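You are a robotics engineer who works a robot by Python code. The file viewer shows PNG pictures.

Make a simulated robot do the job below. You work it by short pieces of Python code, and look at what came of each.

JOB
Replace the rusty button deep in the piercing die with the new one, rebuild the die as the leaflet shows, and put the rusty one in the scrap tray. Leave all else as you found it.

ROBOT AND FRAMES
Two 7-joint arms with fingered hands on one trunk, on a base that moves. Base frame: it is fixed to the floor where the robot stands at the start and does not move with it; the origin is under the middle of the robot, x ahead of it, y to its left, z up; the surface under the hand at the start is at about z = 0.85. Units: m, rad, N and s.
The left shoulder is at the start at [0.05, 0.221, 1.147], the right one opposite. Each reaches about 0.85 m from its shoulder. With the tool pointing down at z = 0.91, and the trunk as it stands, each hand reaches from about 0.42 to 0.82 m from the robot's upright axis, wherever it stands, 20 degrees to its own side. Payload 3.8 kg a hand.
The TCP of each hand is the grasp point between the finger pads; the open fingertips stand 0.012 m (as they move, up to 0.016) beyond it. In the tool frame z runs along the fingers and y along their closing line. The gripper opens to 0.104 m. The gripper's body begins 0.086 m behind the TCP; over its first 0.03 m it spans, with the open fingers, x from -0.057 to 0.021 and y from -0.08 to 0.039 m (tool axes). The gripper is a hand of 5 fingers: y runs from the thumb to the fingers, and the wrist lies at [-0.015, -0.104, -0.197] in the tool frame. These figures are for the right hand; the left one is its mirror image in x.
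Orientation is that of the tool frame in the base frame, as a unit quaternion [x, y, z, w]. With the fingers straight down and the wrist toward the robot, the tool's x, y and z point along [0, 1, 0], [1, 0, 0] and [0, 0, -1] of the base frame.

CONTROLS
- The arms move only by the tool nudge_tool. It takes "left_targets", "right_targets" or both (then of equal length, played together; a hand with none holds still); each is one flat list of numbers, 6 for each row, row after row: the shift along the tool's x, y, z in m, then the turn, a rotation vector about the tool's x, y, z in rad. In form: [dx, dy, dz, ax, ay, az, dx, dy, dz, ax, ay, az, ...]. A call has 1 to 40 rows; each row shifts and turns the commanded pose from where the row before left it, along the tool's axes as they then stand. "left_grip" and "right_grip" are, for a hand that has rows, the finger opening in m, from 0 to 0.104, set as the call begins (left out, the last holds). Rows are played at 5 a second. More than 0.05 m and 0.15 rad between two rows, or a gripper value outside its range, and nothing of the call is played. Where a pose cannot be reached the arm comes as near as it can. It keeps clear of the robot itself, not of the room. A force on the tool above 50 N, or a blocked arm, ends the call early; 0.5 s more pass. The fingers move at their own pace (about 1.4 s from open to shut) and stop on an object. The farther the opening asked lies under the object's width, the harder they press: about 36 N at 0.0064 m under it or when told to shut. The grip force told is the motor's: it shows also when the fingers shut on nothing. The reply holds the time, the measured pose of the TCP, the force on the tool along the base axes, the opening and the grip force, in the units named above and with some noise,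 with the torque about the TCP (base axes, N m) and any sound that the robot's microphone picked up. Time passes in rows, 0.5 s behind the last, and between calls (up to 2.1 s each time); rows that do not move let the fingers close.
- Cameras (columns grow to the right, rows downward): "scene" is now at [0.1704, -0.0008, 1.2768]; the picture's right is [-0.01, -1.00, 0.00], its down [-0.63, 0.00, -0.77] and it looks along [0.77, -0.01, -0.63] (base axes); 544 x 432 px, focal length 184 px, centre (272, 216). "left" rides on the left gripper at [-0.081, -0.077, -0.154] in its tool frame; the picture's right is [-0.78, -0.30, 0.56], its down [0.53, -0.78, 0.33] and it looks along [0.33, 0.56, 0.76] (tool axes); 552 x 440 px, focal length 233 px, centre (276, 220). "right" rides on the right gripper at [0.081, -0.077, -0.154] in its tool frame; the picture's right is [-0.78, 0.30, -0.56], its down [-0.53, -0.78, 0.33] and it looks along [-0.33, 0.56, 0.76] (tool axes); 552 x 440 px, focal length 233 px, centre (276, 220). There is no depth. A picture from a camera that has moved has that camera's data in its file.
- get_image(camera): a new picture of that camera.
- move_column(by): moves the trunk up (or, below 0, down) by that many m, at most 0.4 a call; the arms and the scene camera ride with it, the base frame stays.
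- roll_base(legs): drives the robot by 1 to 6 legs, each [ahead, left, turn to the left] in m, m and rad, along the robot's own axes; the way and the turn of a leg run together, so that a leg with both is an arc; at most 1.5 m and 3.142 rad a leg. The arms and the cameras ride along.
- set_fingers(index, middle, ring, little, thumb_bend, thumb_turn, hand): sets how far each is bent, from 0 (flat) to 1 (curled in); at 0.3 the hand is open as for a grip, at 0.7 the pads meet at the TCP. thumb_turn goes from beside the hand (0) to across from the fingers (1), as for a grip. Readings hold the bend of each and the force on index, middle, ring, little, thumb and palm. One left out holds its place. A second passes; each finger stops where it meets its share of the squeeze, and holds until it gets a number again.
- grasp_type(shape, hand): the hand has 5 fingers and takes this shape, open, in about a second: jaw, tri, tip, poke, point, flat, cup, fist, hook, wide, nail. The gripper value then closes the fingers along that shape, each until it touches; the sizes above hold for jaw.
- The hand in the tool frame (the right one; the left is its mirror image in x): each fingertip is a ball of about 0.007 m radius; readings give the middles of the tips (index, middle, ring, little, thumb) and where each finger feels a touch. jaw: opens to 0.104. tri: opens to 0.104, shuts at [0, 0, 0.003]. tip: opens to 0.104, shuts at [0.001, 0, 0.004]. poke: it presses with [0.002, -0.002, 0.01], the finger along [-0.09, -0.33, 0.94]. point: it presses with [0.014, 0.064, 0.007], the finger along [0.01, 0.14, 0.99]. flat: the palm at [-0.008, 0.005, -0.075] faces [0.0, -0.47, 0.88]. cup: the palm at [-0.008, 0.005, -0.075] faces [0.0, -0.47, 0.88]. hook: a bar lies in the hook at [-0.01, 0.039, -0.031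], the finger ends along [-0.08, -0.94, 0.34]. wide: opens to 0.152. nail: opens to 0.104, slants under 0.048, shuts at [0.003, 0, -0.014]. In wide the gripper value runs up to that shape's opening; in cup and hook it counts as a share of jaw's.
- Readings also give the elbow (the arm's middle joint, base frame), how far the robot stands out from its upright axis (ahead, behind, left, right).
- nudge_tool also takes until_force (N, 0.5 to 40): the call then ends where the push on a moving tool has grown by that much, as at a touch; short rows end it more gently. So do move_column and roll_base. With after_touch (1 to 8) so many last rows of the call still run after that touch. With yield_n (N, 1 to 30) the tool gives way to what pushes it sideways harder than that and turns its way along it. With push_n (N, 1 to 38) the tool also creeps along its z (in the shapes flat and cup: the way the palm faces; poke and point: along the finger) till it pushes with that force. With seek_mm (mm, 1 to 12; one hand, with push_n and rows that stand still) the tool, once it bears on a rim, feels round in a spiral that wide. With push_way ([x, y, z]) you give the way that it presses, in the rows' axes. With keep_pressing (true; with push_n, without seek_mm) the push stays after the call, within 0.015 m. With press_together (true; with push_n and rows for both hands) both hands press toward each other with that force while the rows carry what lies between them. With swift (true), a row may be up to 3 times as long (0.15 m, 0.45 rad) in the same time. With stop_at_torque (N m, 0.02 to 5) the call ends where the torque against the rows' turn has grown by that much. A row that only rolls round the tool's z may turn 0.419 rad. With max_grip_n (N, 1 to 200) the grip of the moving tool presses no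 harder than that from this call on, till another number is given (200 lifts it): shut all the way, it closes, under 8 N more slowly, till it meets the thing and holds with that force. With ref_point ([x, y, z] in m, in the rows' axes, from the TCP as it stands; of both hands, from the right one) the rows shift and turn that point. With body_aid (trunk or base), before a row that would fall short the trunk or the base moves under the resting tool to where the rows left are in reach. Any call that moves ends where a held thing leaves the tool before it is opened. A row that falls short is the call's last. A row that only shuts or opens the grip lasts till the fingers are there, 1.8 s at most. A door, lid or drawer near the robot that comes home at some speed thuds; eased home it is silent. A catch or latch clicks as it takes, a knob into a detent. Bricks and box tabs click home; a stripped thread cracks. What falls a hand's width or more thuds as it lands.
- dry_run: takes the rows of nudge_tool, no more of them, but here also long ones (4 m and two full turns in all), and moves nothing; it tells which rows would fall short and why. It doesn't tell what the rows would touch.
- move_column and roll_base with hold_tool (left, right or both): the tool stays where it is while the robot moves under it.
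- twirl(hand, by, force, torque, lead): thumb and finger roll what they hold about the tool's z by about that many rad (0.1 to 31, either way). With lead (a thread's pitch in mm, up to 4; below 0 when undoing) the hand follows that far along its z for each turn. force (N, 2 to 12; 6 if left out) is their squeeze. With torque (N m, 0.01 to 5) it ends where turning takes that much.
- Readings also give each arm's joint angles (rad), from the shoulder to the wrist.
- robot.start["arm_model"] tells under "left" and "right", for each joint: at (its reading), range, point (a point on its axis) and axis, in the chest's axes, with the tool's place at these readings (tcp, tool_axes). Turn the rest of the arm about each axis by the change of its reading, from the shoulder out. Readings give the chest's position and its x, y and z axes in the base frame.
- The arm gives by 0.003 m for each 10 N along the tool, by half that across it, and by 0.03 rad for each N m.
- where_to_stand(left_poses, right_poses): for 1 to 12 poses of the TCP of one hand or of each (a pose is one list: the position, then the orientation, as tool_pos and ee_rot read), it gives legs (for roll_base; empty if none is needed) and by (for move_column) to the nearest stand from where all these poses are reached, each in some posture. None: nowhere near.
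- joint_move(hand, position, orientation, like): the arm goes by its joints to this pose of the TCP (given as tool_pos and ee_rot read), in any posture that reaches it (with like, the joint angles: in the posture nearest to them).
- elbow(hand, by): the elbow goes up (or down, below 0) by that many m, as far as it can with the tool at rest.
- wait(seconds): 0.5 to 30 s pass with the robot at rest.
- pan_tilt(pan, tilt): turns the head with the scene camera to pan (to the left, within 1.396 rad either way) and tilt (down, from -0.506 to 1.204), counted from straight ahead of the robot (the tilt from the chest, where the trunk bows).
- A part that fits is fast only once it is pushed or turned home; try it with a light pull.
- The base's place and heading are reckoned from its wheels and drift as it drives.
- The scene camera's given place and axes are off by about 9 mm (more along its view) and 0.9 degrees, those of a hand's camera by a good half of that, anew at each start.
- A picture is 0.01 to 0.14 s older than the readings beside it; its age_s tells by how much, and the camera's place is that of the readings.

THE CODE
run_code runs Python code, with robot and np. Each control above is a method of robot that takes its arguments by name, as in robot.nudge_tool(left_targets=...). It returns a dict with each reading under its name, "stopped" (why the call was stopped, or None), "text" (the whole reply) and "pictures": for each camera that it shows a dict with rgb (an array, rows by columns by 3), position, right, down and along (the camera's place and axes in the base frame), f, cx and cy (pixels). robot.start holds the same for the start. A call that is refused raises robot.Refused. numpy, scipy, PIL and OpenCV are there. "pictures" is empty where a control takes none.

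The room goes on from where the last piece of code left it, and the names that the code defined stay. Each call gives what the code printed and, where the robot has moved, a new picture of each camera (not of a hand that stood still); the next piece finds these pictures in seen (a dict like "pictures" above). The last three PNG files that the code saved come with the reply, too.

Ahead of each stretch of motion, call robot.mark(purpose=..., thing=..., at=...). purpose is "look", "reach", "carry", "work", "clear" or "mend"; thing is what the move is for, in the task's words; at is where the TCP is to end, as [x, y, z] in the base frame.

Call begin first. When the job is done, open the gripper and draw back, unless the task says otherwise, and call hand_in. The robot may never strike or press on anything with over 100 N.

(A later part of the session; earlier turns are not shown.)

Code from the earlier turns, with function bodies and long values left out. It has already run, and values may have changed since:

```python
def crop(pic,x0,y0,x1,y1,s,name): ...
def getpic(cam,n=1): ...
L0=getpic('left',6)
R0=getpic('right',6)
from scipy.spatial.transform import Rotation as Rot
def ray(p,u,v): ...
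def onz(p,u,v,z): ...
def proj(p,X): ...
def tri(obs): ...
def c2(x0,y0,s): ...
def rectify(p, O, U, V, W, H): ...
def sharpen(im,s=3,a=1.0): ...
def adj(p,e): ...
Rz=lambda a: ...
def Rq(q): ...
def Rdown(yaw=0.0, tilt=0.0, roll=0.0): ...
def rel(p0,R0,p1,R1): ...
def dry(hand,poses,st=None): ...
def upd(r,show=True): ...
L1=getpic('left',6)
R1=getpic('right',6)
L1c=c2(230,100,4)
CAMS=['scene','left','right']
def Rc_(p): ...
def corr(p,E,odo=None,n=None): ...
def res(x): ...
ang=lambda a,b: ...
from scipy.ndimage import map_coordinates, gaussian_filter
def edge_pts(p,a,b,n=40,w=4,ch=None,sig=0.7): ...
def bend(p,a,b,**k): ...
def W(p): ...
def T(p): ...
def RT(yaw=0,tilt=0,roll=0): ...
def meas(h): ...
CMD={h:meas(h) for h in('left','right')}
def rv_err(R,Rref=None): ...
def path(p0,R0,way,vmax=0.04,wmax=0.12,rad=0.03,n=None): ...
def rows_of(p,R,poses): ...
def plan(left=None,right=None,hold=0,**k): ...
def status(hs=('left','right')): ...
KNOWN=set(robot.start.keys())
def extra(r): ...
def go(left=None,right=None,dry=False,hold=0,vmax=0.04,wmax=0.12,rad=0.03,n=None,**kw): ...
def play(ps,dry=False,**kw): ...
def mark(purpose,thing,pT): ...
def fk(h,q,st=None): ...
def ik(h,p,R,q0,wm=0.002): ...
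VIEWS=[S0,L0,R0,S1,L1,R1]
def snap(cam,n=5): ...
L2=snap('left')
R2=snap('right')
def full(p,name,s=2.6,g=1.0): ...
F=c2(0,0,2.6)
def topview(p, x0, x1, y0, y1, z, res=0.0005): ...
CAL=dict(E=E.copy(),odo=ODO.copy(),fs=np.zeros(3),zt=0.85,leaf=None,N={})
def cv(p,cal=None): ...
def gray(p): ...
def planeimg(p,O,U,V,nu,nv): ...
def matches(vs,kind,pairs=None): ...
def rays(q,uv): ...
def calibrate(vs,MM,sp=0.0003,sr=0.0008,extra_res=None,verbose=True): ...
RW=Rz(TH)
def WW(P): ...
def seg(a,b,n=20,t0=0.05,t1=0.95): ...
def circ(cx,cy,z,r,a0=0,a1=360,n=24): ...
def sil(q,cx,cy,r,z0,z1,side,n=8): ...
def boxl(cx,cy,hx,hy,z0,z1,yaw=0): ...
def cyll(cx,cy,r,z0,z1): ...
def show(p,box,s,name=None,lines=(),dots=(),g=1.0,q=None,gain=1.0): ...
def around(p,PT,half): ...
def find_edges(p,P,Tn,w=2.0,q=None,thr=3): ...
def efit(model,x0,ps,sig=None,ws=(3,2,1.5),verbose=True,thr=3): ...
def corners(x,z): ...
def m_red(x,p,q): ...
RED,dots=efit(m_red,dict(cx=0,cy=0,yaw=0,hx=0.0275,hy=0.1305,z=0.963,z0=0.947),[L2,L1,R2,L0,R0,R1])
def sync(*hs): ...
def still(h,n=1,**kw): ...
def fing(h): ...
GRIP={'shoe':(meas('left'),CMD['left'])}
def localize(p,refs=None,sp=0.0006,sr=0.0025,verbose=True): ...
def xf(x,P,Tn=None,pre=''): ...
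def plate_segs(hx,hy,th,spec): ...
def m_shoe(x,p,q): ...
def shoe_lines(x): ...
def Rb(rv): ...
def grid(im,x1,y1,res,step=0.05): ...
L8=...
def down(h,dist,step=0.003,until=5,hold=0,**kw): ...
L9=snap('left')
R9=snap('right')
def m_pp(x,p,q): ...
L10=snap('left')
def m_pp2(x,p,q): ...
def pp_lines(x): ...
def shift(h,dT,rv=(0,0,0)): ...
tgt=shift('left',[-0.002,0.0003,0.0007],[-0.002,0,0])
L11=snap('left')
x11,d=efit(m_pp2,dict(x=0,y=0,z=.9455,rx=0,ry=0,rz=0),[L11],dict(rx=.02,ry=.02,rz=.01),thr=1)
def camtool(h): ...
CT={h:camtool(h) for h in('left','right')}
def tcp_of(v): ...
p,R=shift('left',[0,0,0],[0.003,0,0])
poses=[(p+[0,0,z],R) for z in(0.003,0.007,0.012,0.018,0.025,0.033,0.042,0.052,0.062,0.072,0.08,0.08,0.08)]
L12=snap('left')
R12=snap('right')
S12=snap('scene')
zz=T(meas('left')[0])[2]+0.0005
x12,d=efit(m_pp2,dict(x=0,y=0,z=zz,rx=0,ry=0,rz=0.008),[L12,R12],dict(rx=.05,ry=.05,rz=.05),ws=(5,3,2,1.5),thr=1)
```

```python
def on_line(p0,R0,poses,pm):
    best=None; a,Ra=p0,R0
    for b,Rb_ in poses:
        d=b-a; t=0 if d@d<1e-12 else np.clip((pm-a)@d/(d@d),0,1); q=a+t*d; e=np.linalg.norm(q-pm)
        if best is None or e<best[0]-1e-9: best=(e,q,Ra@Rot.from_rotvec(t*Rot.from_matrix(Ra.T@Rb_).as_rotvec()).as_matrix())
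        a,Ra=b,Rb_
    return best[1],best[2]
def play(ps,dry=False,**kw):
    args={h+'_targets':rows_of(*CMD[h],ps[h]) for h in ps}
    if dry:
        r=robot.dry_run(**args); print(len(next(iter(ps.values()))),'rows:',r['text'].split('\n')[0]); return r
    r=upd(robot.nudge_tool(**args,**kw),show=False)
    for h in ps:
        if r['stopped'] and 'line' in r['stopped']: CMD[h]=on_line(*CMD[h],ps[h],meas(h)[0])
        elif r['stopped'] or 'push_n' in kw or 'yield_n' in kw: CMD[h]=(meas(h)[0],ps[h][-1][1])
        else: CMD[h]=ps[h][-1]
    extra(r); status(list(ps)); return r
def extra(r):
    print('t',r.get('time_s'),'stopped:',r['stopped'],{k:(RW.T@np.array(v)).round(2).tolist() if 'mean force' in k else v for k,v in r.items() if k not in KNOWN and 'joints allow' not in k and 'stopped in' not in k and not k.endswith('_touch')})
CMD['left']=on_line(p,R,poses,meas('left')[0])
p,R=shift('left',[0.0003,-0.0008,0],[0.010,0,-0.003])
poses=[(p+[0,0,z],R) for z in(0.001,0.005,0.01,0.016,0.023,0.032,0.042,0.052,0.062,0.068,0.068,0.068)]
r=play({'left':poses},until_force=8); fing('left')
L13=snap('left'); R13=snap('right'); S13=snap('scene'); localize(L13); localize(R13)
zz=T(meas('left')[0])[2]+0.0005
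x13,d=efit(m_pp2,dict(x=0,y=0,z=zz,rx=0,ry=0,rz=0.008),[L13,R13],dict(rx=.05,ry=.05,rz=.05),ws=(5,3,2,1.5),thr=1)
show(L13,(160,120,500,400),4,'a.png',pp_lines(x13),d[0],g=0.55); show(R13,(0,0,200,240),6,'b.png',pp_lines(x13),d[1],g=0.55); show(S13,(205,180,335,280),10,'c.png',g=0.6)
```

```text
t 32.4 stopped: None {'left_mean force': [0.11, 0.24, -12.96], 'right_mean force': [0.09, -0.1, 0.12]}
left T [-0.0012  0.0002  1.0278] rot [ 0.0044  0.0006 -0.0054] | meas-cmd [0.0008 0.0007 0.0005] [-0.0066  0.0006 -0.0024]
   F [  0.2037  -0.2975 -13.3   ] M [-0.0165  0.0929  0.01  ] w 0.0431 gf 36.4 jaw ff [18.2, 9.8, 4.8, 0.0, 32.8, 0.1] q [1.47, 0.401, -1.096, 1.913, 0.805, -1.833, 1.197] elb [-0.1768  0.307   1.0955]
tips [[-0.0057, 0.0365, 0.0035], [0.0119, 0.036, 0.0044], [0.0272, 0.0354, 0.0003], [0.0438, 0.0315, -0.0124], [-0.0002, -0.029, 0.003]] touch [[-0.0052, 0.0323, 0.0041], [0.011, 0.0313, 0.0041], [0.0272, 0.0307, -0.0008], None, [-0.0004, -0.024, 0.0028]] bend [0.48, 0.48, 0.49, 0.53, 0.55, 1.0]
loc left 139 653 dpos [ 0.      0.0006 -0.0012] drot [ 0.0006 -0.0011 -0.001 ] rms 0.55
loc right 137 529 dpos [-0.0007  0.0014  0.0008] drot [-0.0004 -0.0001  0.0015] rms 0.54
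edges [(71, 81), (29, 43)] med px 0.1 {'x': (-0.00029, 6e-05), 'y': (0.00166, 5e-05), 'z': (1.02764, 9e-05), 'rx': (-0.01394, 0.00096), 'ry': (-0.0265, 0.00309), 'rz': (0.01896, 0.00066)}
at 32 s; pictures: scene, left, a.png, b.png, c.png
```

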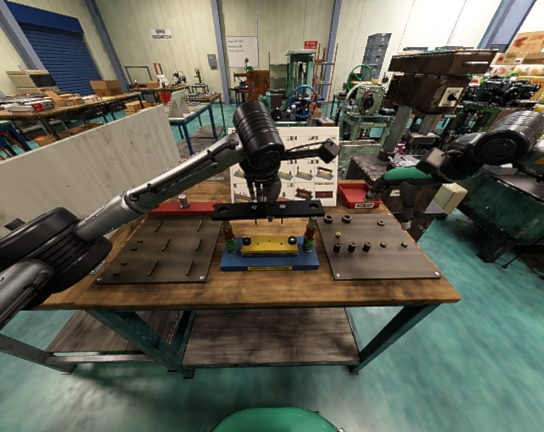

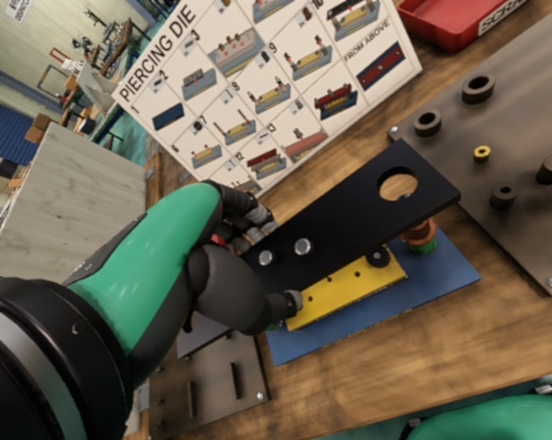

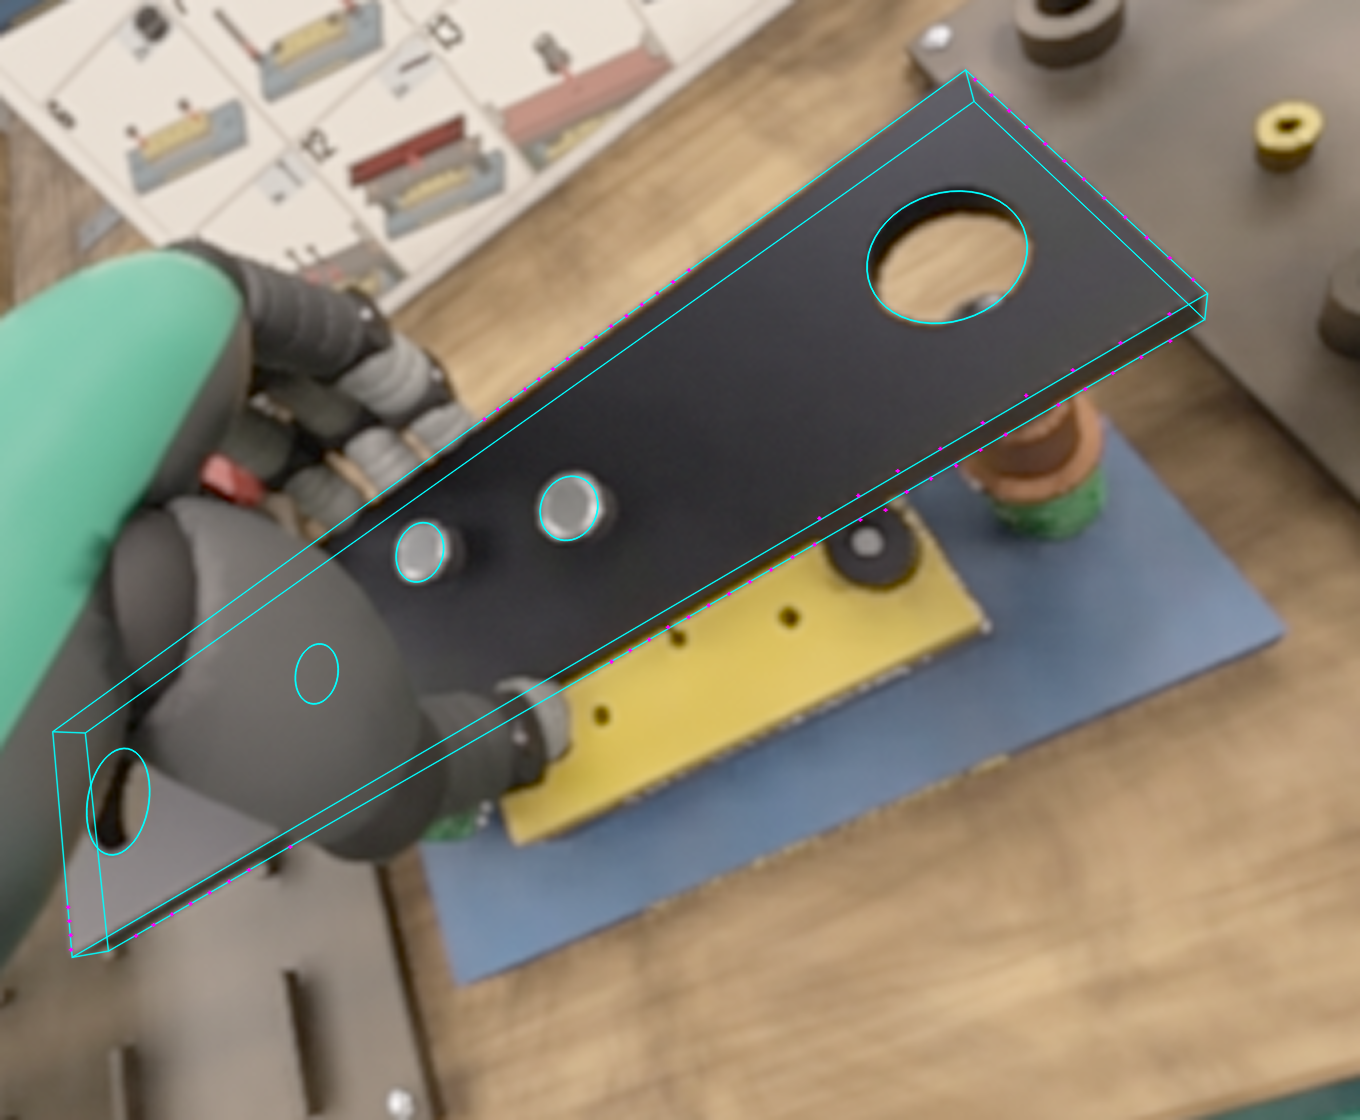

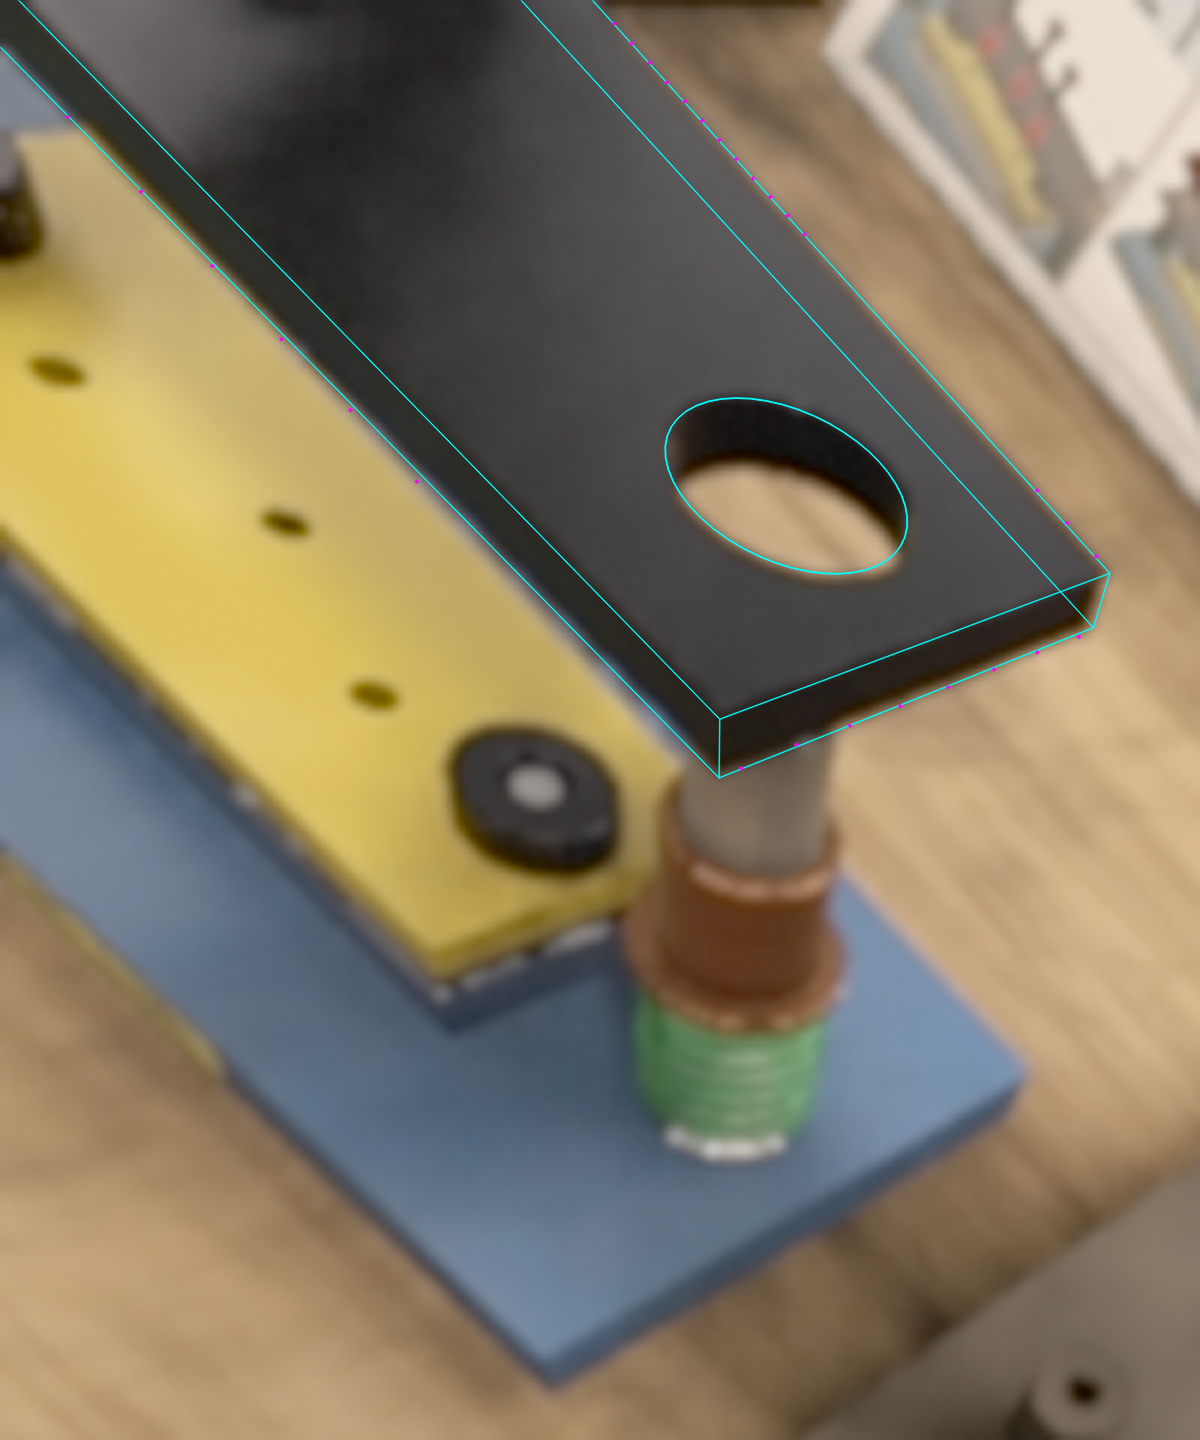

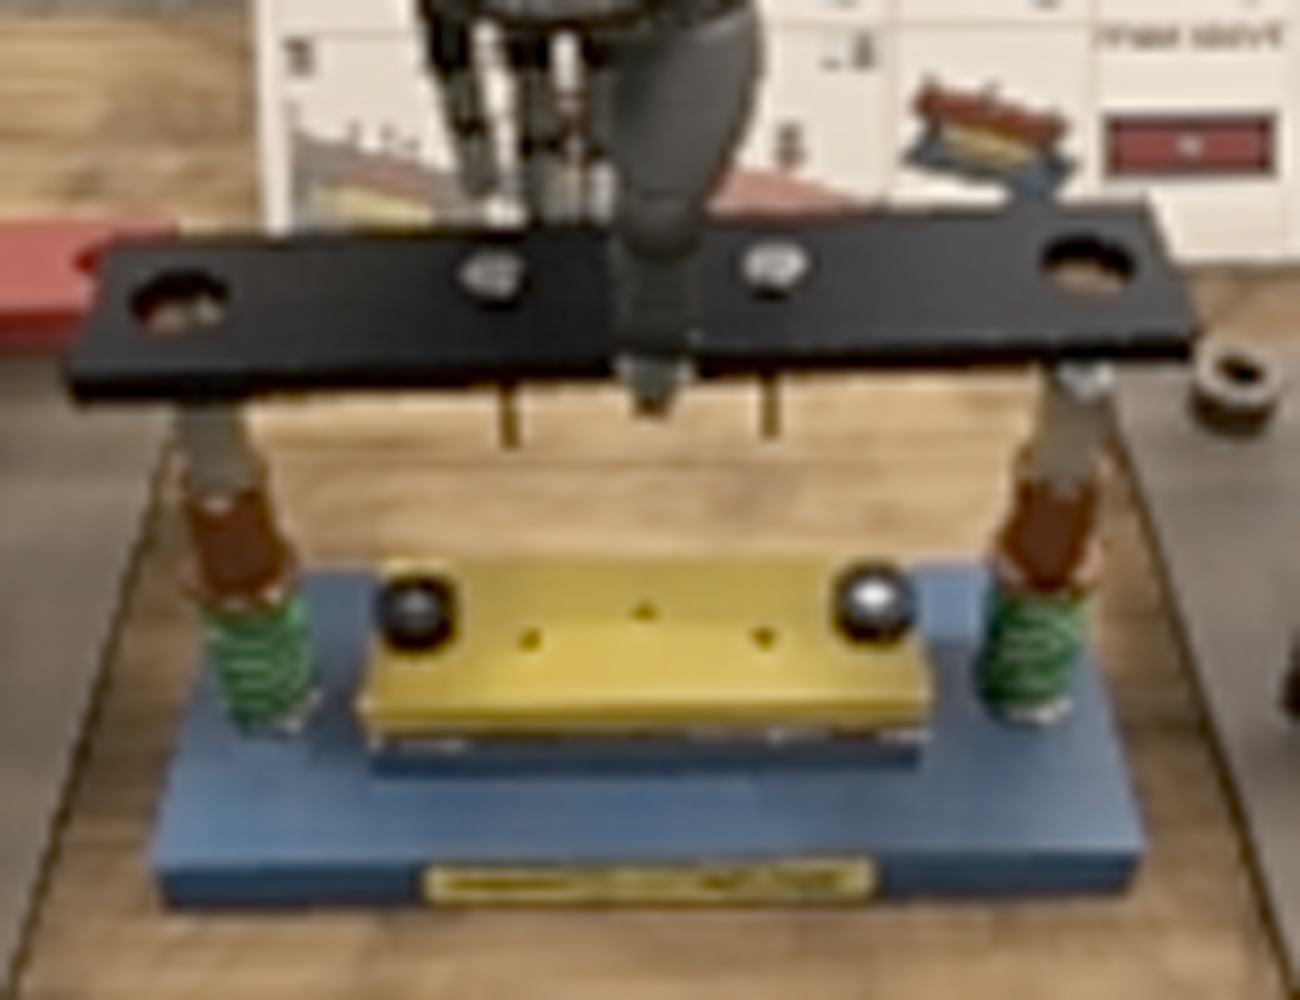

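```python
def onx(q,u,v,x):
    o,d=ray(q,u,v); o=T(o); d=RW.T@d; return o+d*(x-o[0])/d[0]
S13c=c2(205,180,10); localize(S13,refs=[L2,R1,R2])
print(onx(cv(S13),*S13c(510,447),-0.005),onx(cv(S13),*S13c(770,438),-0.004))
L13a=c2(160,120,4);R13a=c2(0,0,6)
for nm,o in dict(hr=[(L13,*L13a(790,617)),(R13,*R13a(373,695))],hm=[(L13,*L13a(678,638)),(R13,*R13a(285,523))],hl=[(L13,*L13a(602,715)),(R13,*R13a(57,370))],studR=[(L13,*L13a(867,541)),(R13,*R13a(536,787))],FR=[(L13,*L13a(981,607)),(R13,*R13a(432,948))]).items():
    X,e=tri([(cv(p),u,v) for p,u,v in o]); print(nm,T(X),e)
print(T(onz(cv(S13),*S13c(417,607),0.915)),T(onz(cv(S13),*S13c(873,596),0.915)))
show(L9,(440,0,552,70),12,'a.png',g=1.2)
show(L8,(440,0,552,70),12,'b.png',g=1.2)
show(L13,(250,210,450,370),7,'c.png',g=0.6)
```

```text
loc scene 115 218 dpos [ 0.0004 -0.0002  0.    ] drot [-0.      0.0003  0.    ] rms 0.78
[-0.005   0.0342  0.9786] [-0.004  -0.0322  0.9796]
hr [-0.0055 -0.0333  0.9068] [array([0., 0.]), array([ 0., -0.])]
hm [ 0.0045 -0.0001  0.9067] [array([-0., -0.]), array([-0.1,  0. ])]
hl [-0.0054  0.0327  0.9071] [array([-0. , -0.1]), array([-0.1,  0. ])]
studR [-0.0001 -0.0635  0.9174] [array([0.1, 0.2]), array([ 0.2, -0.1])]
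FR [-0.0272 -0.0778  0.9084] [array([0.6, 1.3]), array([ 1.5, -0.5])]
[-0.0002  0.064   0.915 ] [ 0.0014 -0.0635  0.915 ]
at 32 s; pictures: a.png, b.png, c.png
```

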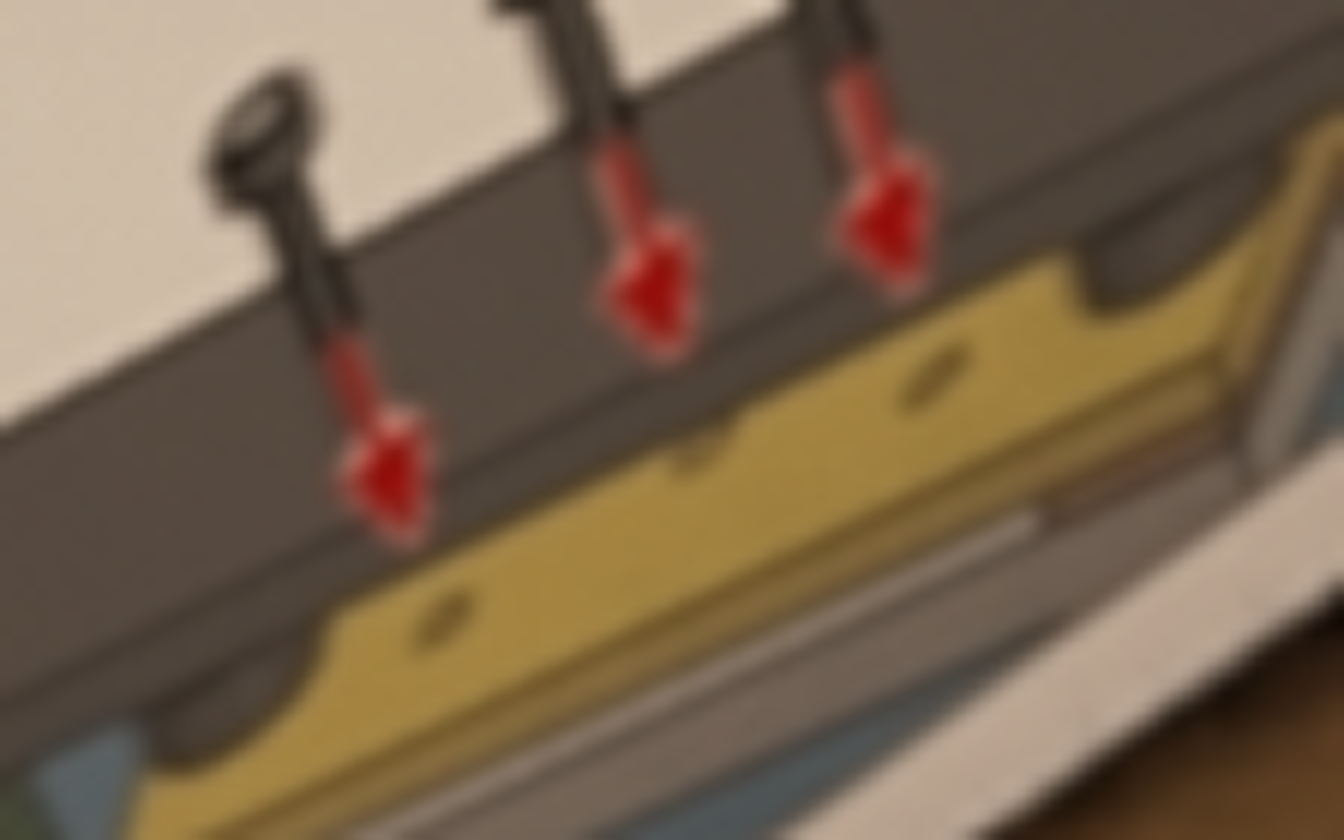

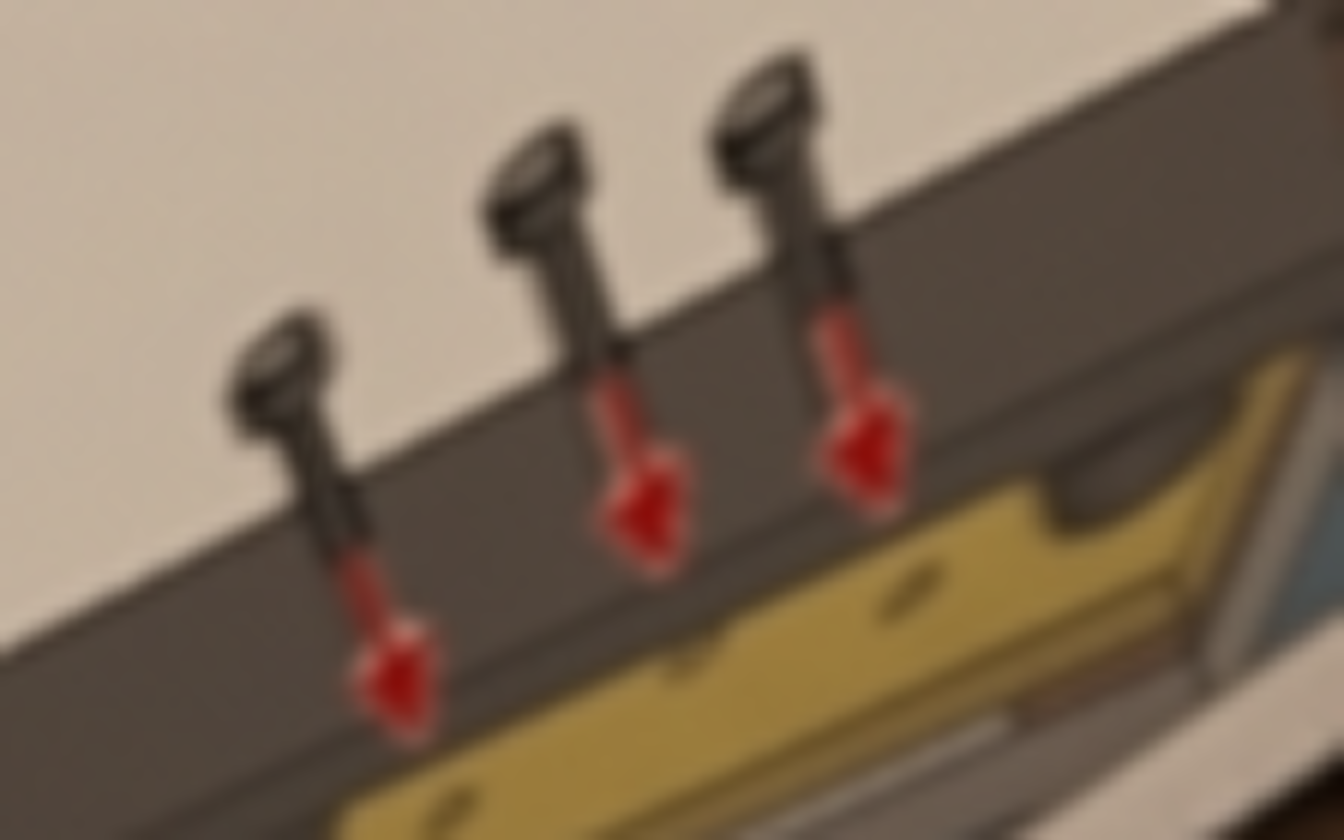

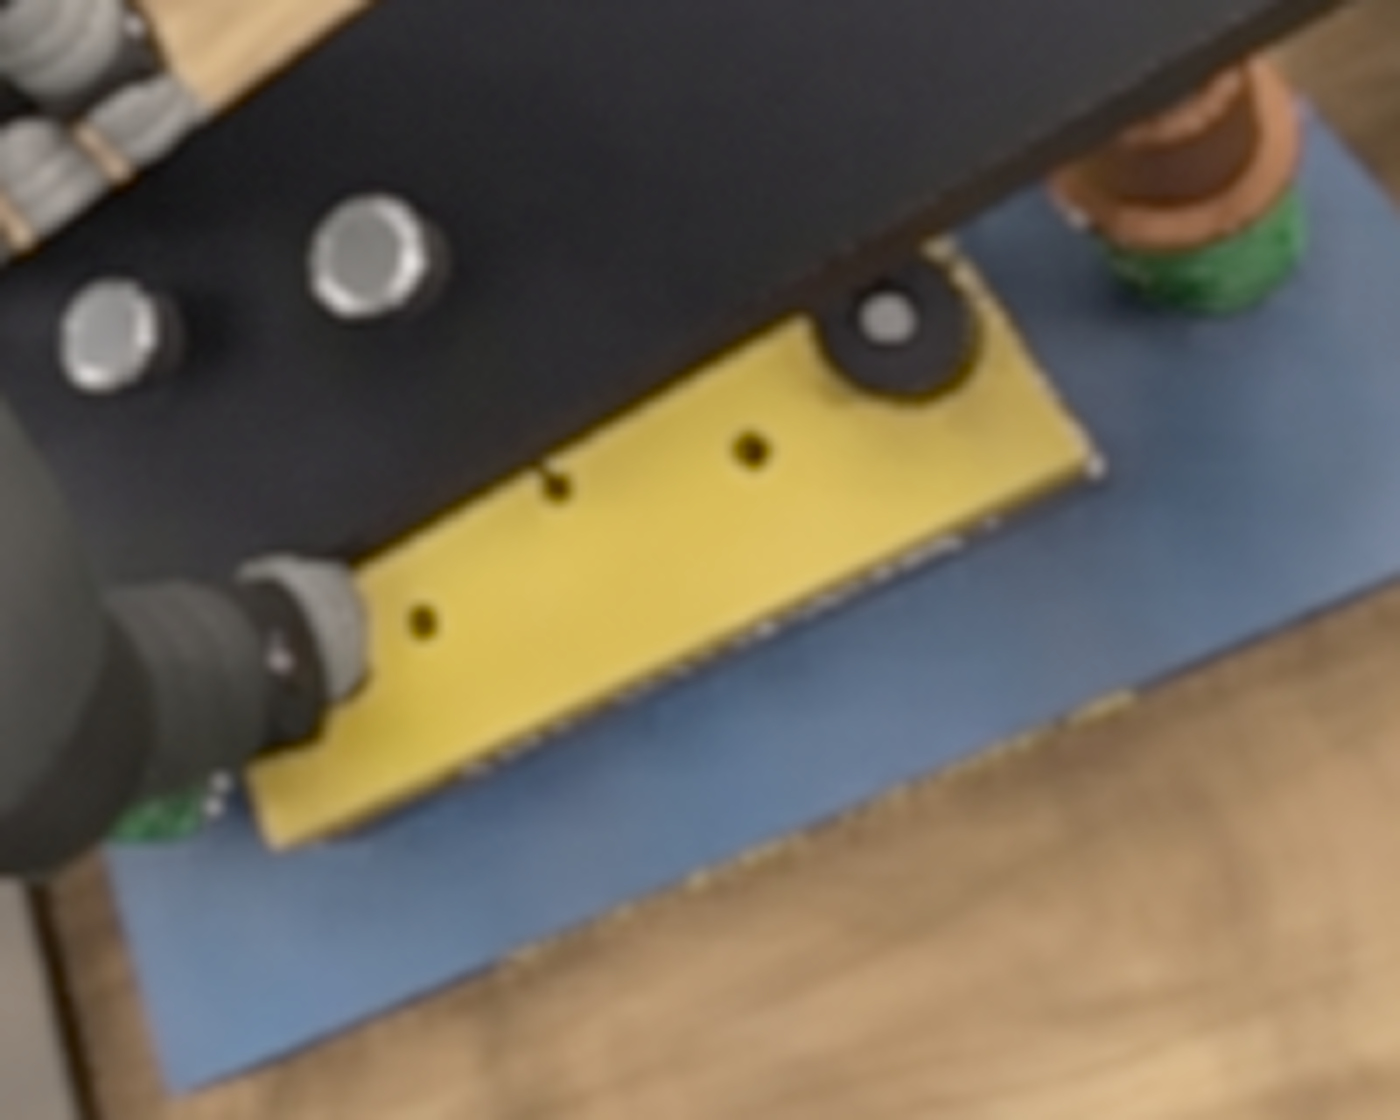

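```python
from scipy.ndimage import spline_filter
def setgamma(g):
    global GAM; GAM=g
    for v in VIEWS: v.pop('sp',None)
def find_edges(p,P,Tn,w=2.0,q=None,thr=3):
    q=q or cv(p); uv=proj(q,WW(P)); t=proj(q,WW(P+Tn*1e-4))-uv; t/=np.linalg.norm(t,axis=1)[:,None]; nn=np.c_[-t[:,1],t[:,0]]
    if 'sp' not in p: p['sp']=[spline_filter(gaussian_filter((p['f32'][...,k]/255)**GAM*255,0.5)) for k in range(3)]
    ts=np.arange(-w,w+.01,0.05)
    Q=uv[:,None,None]+ts[None,:,None,None]*nn[:,None,None]+np.array([-.7,0,.7])[None,None,:,None]*t[:,None,None]
    pr=np.stack([map_coordinates(i,[Q[...,1]-.5,Q[...,0]-.5],order=3,mode='nearest',prefilter=False).mean(2) for i in p['sp']],-1)
    gr=np.linalg.norm(np.gradient(pr,0.05,axis=1),axis=2); k=gr.argmax(1); H,Wd=p['rgb'].shape[:2]
    ok=(k>0)&(k<len(ts)-1)&(gr.max(1)>thr)&(uv[:,0]>2)&(uv[:,0]<Wd-2)&(uv[:,1]>2)&(uv[:,1]<H-2)
    return uv+ts[k][:,None]*nn,nn,ok
def m_ppfree(x,p,q):
    if p['cam']=='left':
        L=plate_segs(x['hx'],x['hy'],x['th'],[('fl','fr',25,.58,.98),('fl','fr',10,.04,.27),('FR','BR',12,.05,.95),('BR','BL',15,.22,.42),('FL','BL',4,.03,.2),('FL','FR',15,.6,.98)])
        if p is L13: L+=[circ(0,-x['hole'],0,x['r'],110,230,10),circ(0,-x['hole'],-x['th'],x['r'],-60,60,10)]
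    else:
        L=plate_segs(x['hx'],x['hy'],x['th'],[('BR','BL',20,.2,.4),('fl','fr',12,.6,.98),('fr','br',8,.05,.95),('BR','BL',3,.01,.05),('FR','BR',8,.05,.95),('FL','FR',8,.7,.98)])
        if p is R13: L+=[circ(0,-x['hole'],0,x['r'],170,290,10),circ(0,-x['hole'],-x['th'],x['r'],0,110,10)]
    return [xf(x,*l) for l in L]
for g in (0.8,1.0,1.3):
    setgamma(g); print('gamma',g)
    efit(m_red,dict(RED),[L2,L1,R2,L0,R0,R1])
    base=dict(hx=.0277,hy=.1313,th=.01,hole=.109,r=.012)
    efit(m_ppfree,dict(x=0,y=0,z=.9455,rx=0,ry=0,rz=0,**base),[L10,R9],dict(rx=.05,ry=.05,rz=.05),thr=1)
    xx,d=efit(m_ppfree,dict(x13,**base),[L13,R13],dict(rx=.05,ry=.05,rz=.05),thr=1)
```

```text
gamma 0.8
edges [(47, 47), (43, 55), (53, 57), (49, 55), (47, 47), (44, 47)] med px 0.1 {'cx': (-0.00031, 6e-05), 'cy': (0.00018, 3e-05), 'yaw': (-0.00125, 0.00025), 'hx': (0.02775, 3e-05), 'hy': (0.13137, 4e-05), 'z': (0.96442, 0.00014), 'z0': (0.9447, 0.00021)}
edges [(77, 81), (52, 59)] med px 0.12 {'x': (-0.00096, 0.00031), 'y': (-0.00089, 0.00096), 'z': (0.94643, 0.00071), 'rx': (0.00586, 0.00548), 'ry': (0.02043, 0.00854), 'rz': (0.00132, 0.00185), 'hx': (0.02774, 0.00016), 'hy': (0.13004, 0.00095), 'th': (0.00939, 0.00029), 'hole': (0.109, 0.01), 'r': (0.012, 0.01)}
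edges [(93, 101), (67, 79)] med px 0.13 {'x': (7e-05, 0.00016), 'y': (0.00239, 0.0005), 'z': (1.02722, 0.00036), 'rx': (-0.01942, 0.00275), 'ry': (-0.01242, 0.00403), 'rz': (0.01625, 0.00109), 'hx': (0.02766, 8e-05), 'hy': (0.13184, 0.00051), 'th': (0.01001, 0.00013), 'hole': (0.11003, 0.00049), 'r': (0.01235, 6e-05)}
gamma 1.0
edges [(47, 47), (47, 55), (54, 57), (51, 55), (47, 47), (47, 47)] med px 0.1 {'cx': (-0.0003, 5e-05), 'cy': (0.00019, 3e-05), 'yaw': (-0.00116, 0.00024), 'hx': (0.02773, 3e-05), 'hy': (0.13134, 4e-05), 'z': (0.96449, 0.00013), 'z0': (0.94484, 0.0002)}
edges [(76, 81), (50, 59)] med px 0.11 {'x': (-0.00086, 0.00029), 'y': (-0.00069, 0.00092), 'z': (0.94633, 0.00067), 'rx': (0.00499, 0.00528), 'ry': (0.01787, 0.00846), 'rz': (0.00127, 0.00178), 'hx': (0.02777, 0.00016), 'hy': (0.13023, 0.00091), 'th': (0.00977, 0.0003), 'hole': (0.109, 0.01), 'r': (0.012, 0.01)}
edges [(92, 101), (67, 79)] med px 0.1 {'x': (7e-05, 0.00015), 'y': (0.0023, 0.00048), 'z': (1.02731, 0.00034), 'rx': (-0.01948, 0.00264), 'ry': (-0.01186, 0.00381), 'rz': (0.01631, 0.00107), 'hx': (0.02767, 8e-05), 'hy': (0.13175, 0.00048), 'th': (0.01038, 0.00013), 'hole': (0.10993, 0.00047), 'r': (0.01232, 6e-05)}
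gamma 1.3
edges [(47, 47), (49, 55), (54, 57), (54, 55), (47, 47), (47, 47)] med px 0.09 {'cx': (-0.00027, 5e-05), 'cy': (0.0002, 3e-05), 'yaw': (-0.00101, 0.00024), 'hx': (0.02772, 3e-05), 'hy': (0.1313, 4e-05), 'z': (0.96455, 0.00013), 'z0': (0.94506, 0.00019)}
edges [(76, 81), (50, 59)] med px 0.08 {'x': (-0.0007, 0.00028), 'y': (-0.00033, 0.0009), 'z': (0.94612, 0.00065), 'rx': (0.00332, 0.00512), 'ry': (0.01575, 0.00819), 'rz': (0.00106, 0.00173), 'hx': (0.02784, 0.00015), 'hy': (0.13059, 0.00089), 'th': (0.01026, 0.0003), 'hole': (0.109, 0.01), 'r': (0.012, 0.01)}
edges [(92, 101), (65, 79)] med px 0.09 {'x': (8e-05, 0.00015), 'y': (0.00222, 0.00046), 'z': (1.02739, 0.00033), 'rx': (-0.01965, 0.00255), 'ry': (-0.01237, 0.00367), 'rz': (0.01644, 0.00104), 'hx': (0.02771, 8e-05), 'hy': (0.13167, 0.00047), 'th': (0.01076, 0.00013), 'hole': (0.10985, 0.00045), 'r': (0.01227, 5e-05)}
at 32 s; pictures: none, as the robot has not moved
```

```python
setgamma(1.05)
Rp=Rb([0.016,0.015,-0.014])@CMD['left'][1]
way=[(W([0.065,0.05,1.034]),Rp),(W([0.111,0.309,1.0]),Rp),(W([0.111,0.309,0.919]),Rp)]
r=go(left=way,dry=True,vmax=0.033)
if 'every row' in r['text']:
    r=go(left=way,vmax=0.033,rad=0.04); fing('left')
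    r=down('left',0.047,0.004,5,hold=0); fing('left')
    L14=snap('left'); S14=snap('scene'); show(L14,(160,100,500,400),4,'a.png',g=0.55); show(S14,(110,170,240,270),10,'c.png',g=0.6)
```

```text
15 rows: every row is in reach
t 36.5 stopped: None {}
left T [0.1125 0.3074 0.9191] rot [ 0.026   0.0151 -0.0142] | meas-cmd [ 0.0015 -0.0016  0.0001] [-0.001   0.0002  0.0029]
   F [ -0.8168   0.113  -14.2   ] M [-0.0928  0.0373 -0.03  ] w 0.043 gf 36.0 jaw ff [18.1, 10.1, 5.6, 0.1, 33.7, 0.1] q [1.192, 1.005, -0.956, 1.616, 0.979, -1.196, 0.517] elb [-0.2899  0.4513  1.0719]
tips [[-0.0057, 0.0365, 0.0035], [0.0119, 0.036, 0.0044], [0.0276, 0.0363, 0.0006], [0.0438, 0.0315, -0.0124], [-0.0002, -0.029, 0.003]] touch [[-0.0047, 0.0322, 0.0044], [0.0115, 0.0319, 0.0034], [0.0278, 0.031, -0.0004], None, [0.001, -0.023, 0.0032]] bend [0.48, 0.48, 0.48, 0.53, 0.56, 1.0]
t 39.4 stopped: stopped in row 12 (left hand): the force on the tool changed by as much as was asked; the commanded pose now lies on the row's line, as far along as the tool got {}
left T [0.1104 0.3082 0.8831] rot [ 0.026   0.0151 -0.0154] | meas-cmd [-0.0006 -0.0008  0.    ] [-0.001   0.0002  0.0017]
   F [ -0.1493  -0.3711 -10.3   ] M [-0.0428 -0.0259 -0.05  ] w 0.0435 gf 35.3 jaw ff [17.7, 10.3, 5.3, 0.0, 33.1, 0.0] q [1.124, 0.998, -0.97, 1.602, 0.934, -1.119, 0.534] elb [-0.2915  0.4478  1.0621]
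tips [[-0.0057, 0.0357, 0.0044], [0.0108, 0.0366, 0.0026], [0.0263, 0.0357, 0.0001], [0.0438, 0.0315, -0.0124], [-0.0002, -0.029, 0.003]] touch [[-0.0073, 0.032, 0.005], [0.011, 0.0321, 0.0044], [0.027, 0.0306, -0.0002], None, [0.0001, -0.0238, 0.0035]] bend [0.48, 0.48, 0.48, 0.53, 0.55, 1.0]
at 40 s; pictures: scene, left, a.png, c.png
```

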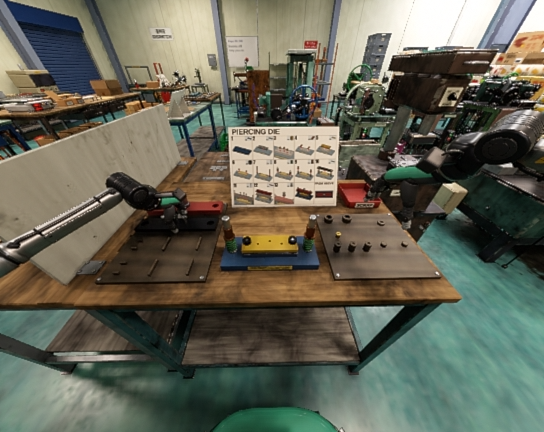

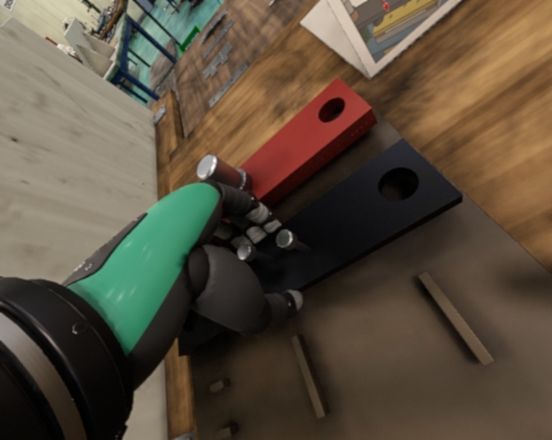

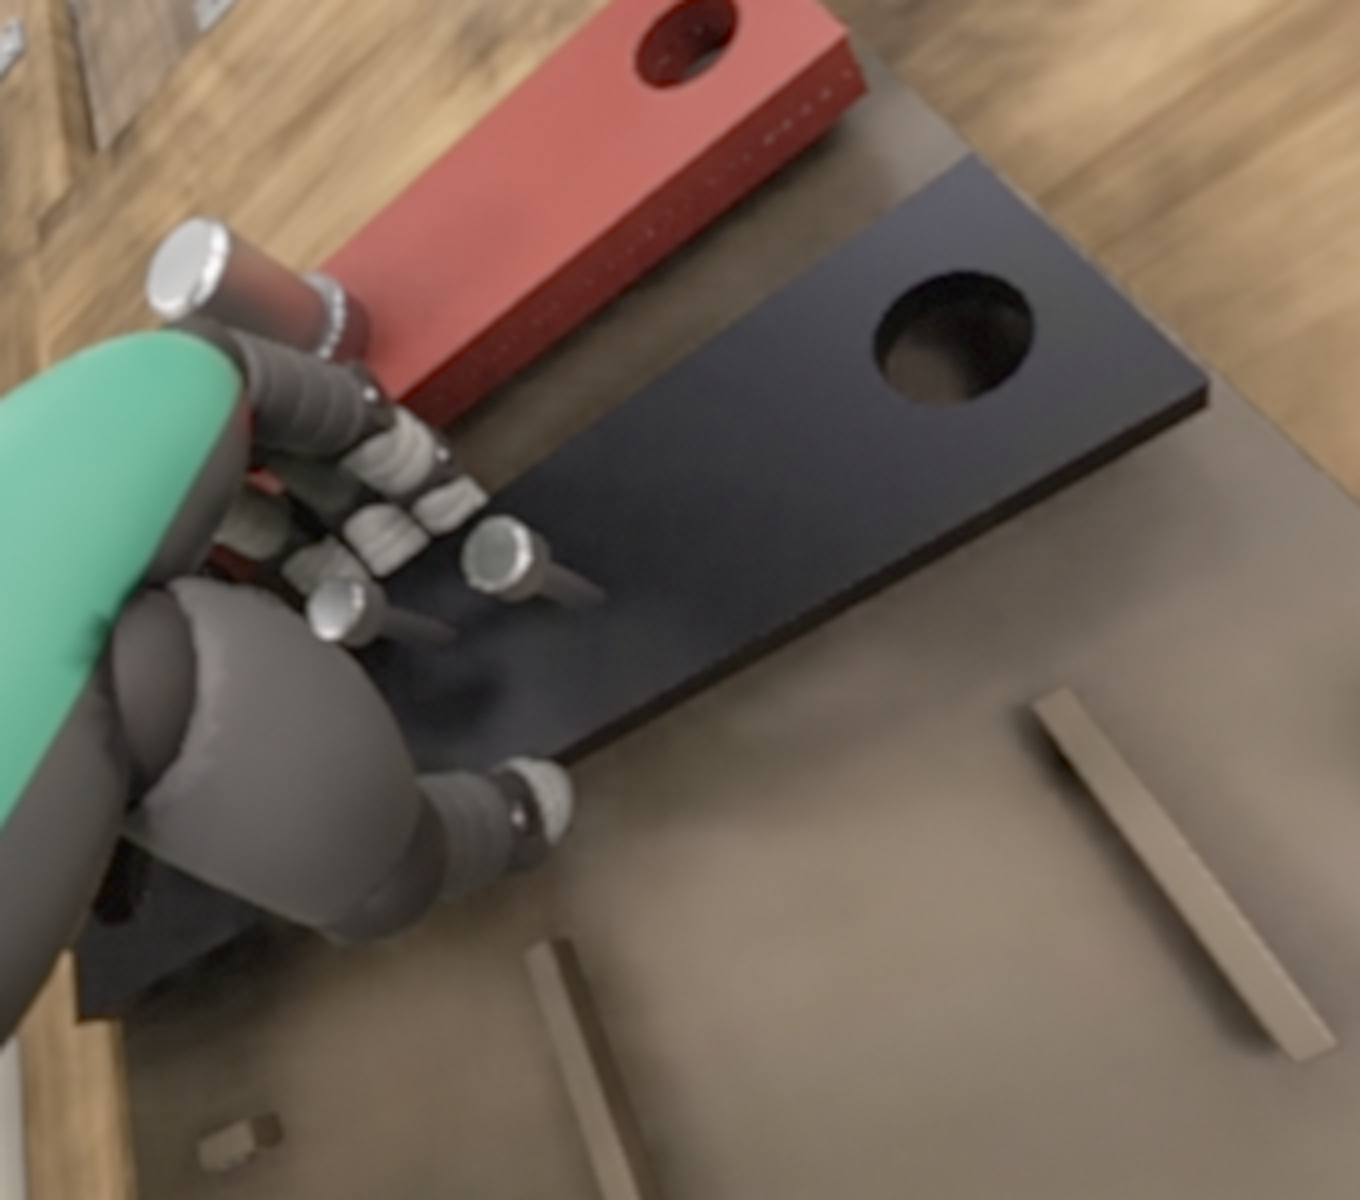

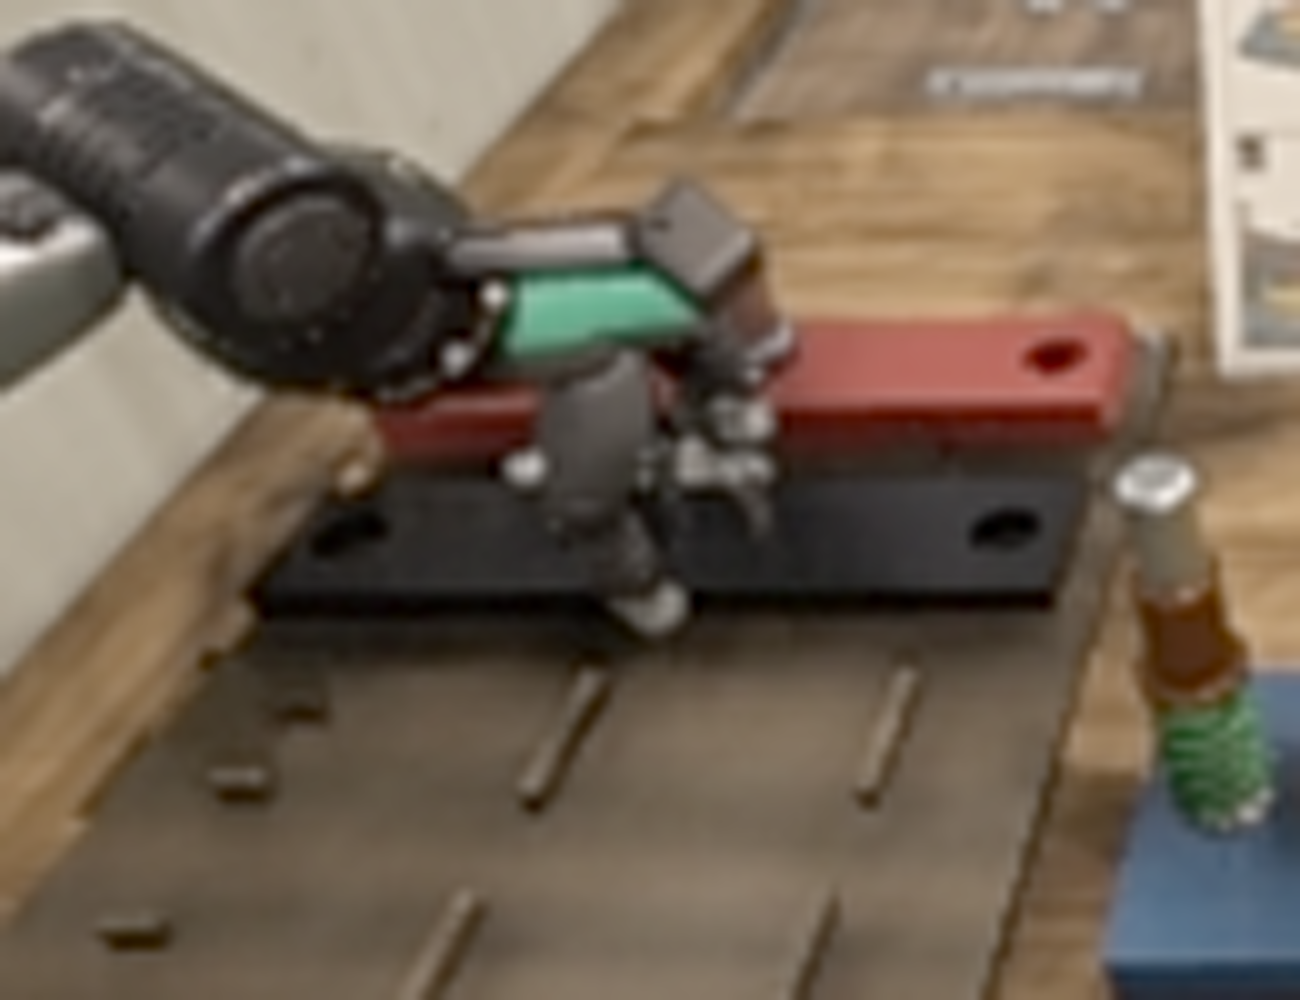

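```python
def m_ppL(x,p,q):
    L=plate_segs(.0277,.1315,.0102,[('fl','fr',25,.58,.98),('fl','fr',10,.02,.2),('FR','BR',12,.05,.95),('BR','BL',15,.02,.36),('FL','BL',4,.03,.2),('FL','FR',15,.6,.98)])+[circ(0,-.1095,0,.0123,-60,100,10)]
    return [xf(x,*l) for l in L]
x14,d=efit(m_ppL,dict(x=0.113,y=0.309,z=0.883,rx=0,ry=0,rz=0),[L14],dict(rx=.05,ry=.05,rz=.05),ws=(4,3,2,1.5),thr=0.5)
show(L14,(160,100,500,400),4,'a.png',pp_lines(x14),d[0],g=0.45)
for nm,o in dict(C1n=[(L8,*F(1196,1012)),(L1,*L1c(414,470)),(L9,160+1191/4,100+1176/4)],C1f=[(L8,*F(1052,783)),(L9,160+957/4,100+797/4)],B1n=[(L1,*L1c(598,648)),(L14,160+1318/4,100+1053/4)]).items():
    X,e=tri([(cv(p),u,v) for p,u,v in o]); print(nm,T(X),e)
```

```text
edges [(85, 91)] med px 0.09 {'x': (0.11181, 8e-05), 'y': (0.31054, 0.00014), 'z': (0.88285, 0.00017), 'rx': (-0.01395, 0.00281), 'ry': (0.01561, 0.00566), 'rz': (-0.00839, 0.00129)}
C1n [0.0951 0.2417 0.8707] [array([0.5, 0.5]), array([-0.6,  0.4]), array([ 1.4, -1.3])]
C1f [0.1439 0.242  0.8711] [array([-0.2,  0.9]), array([ 0.3, -0.9])]
B1n [0.0102 0.2197 0.8721] [array([-0.4,  0.3]), array([ 1. , -0.6])]
at 40 s; pictures: a.png
```

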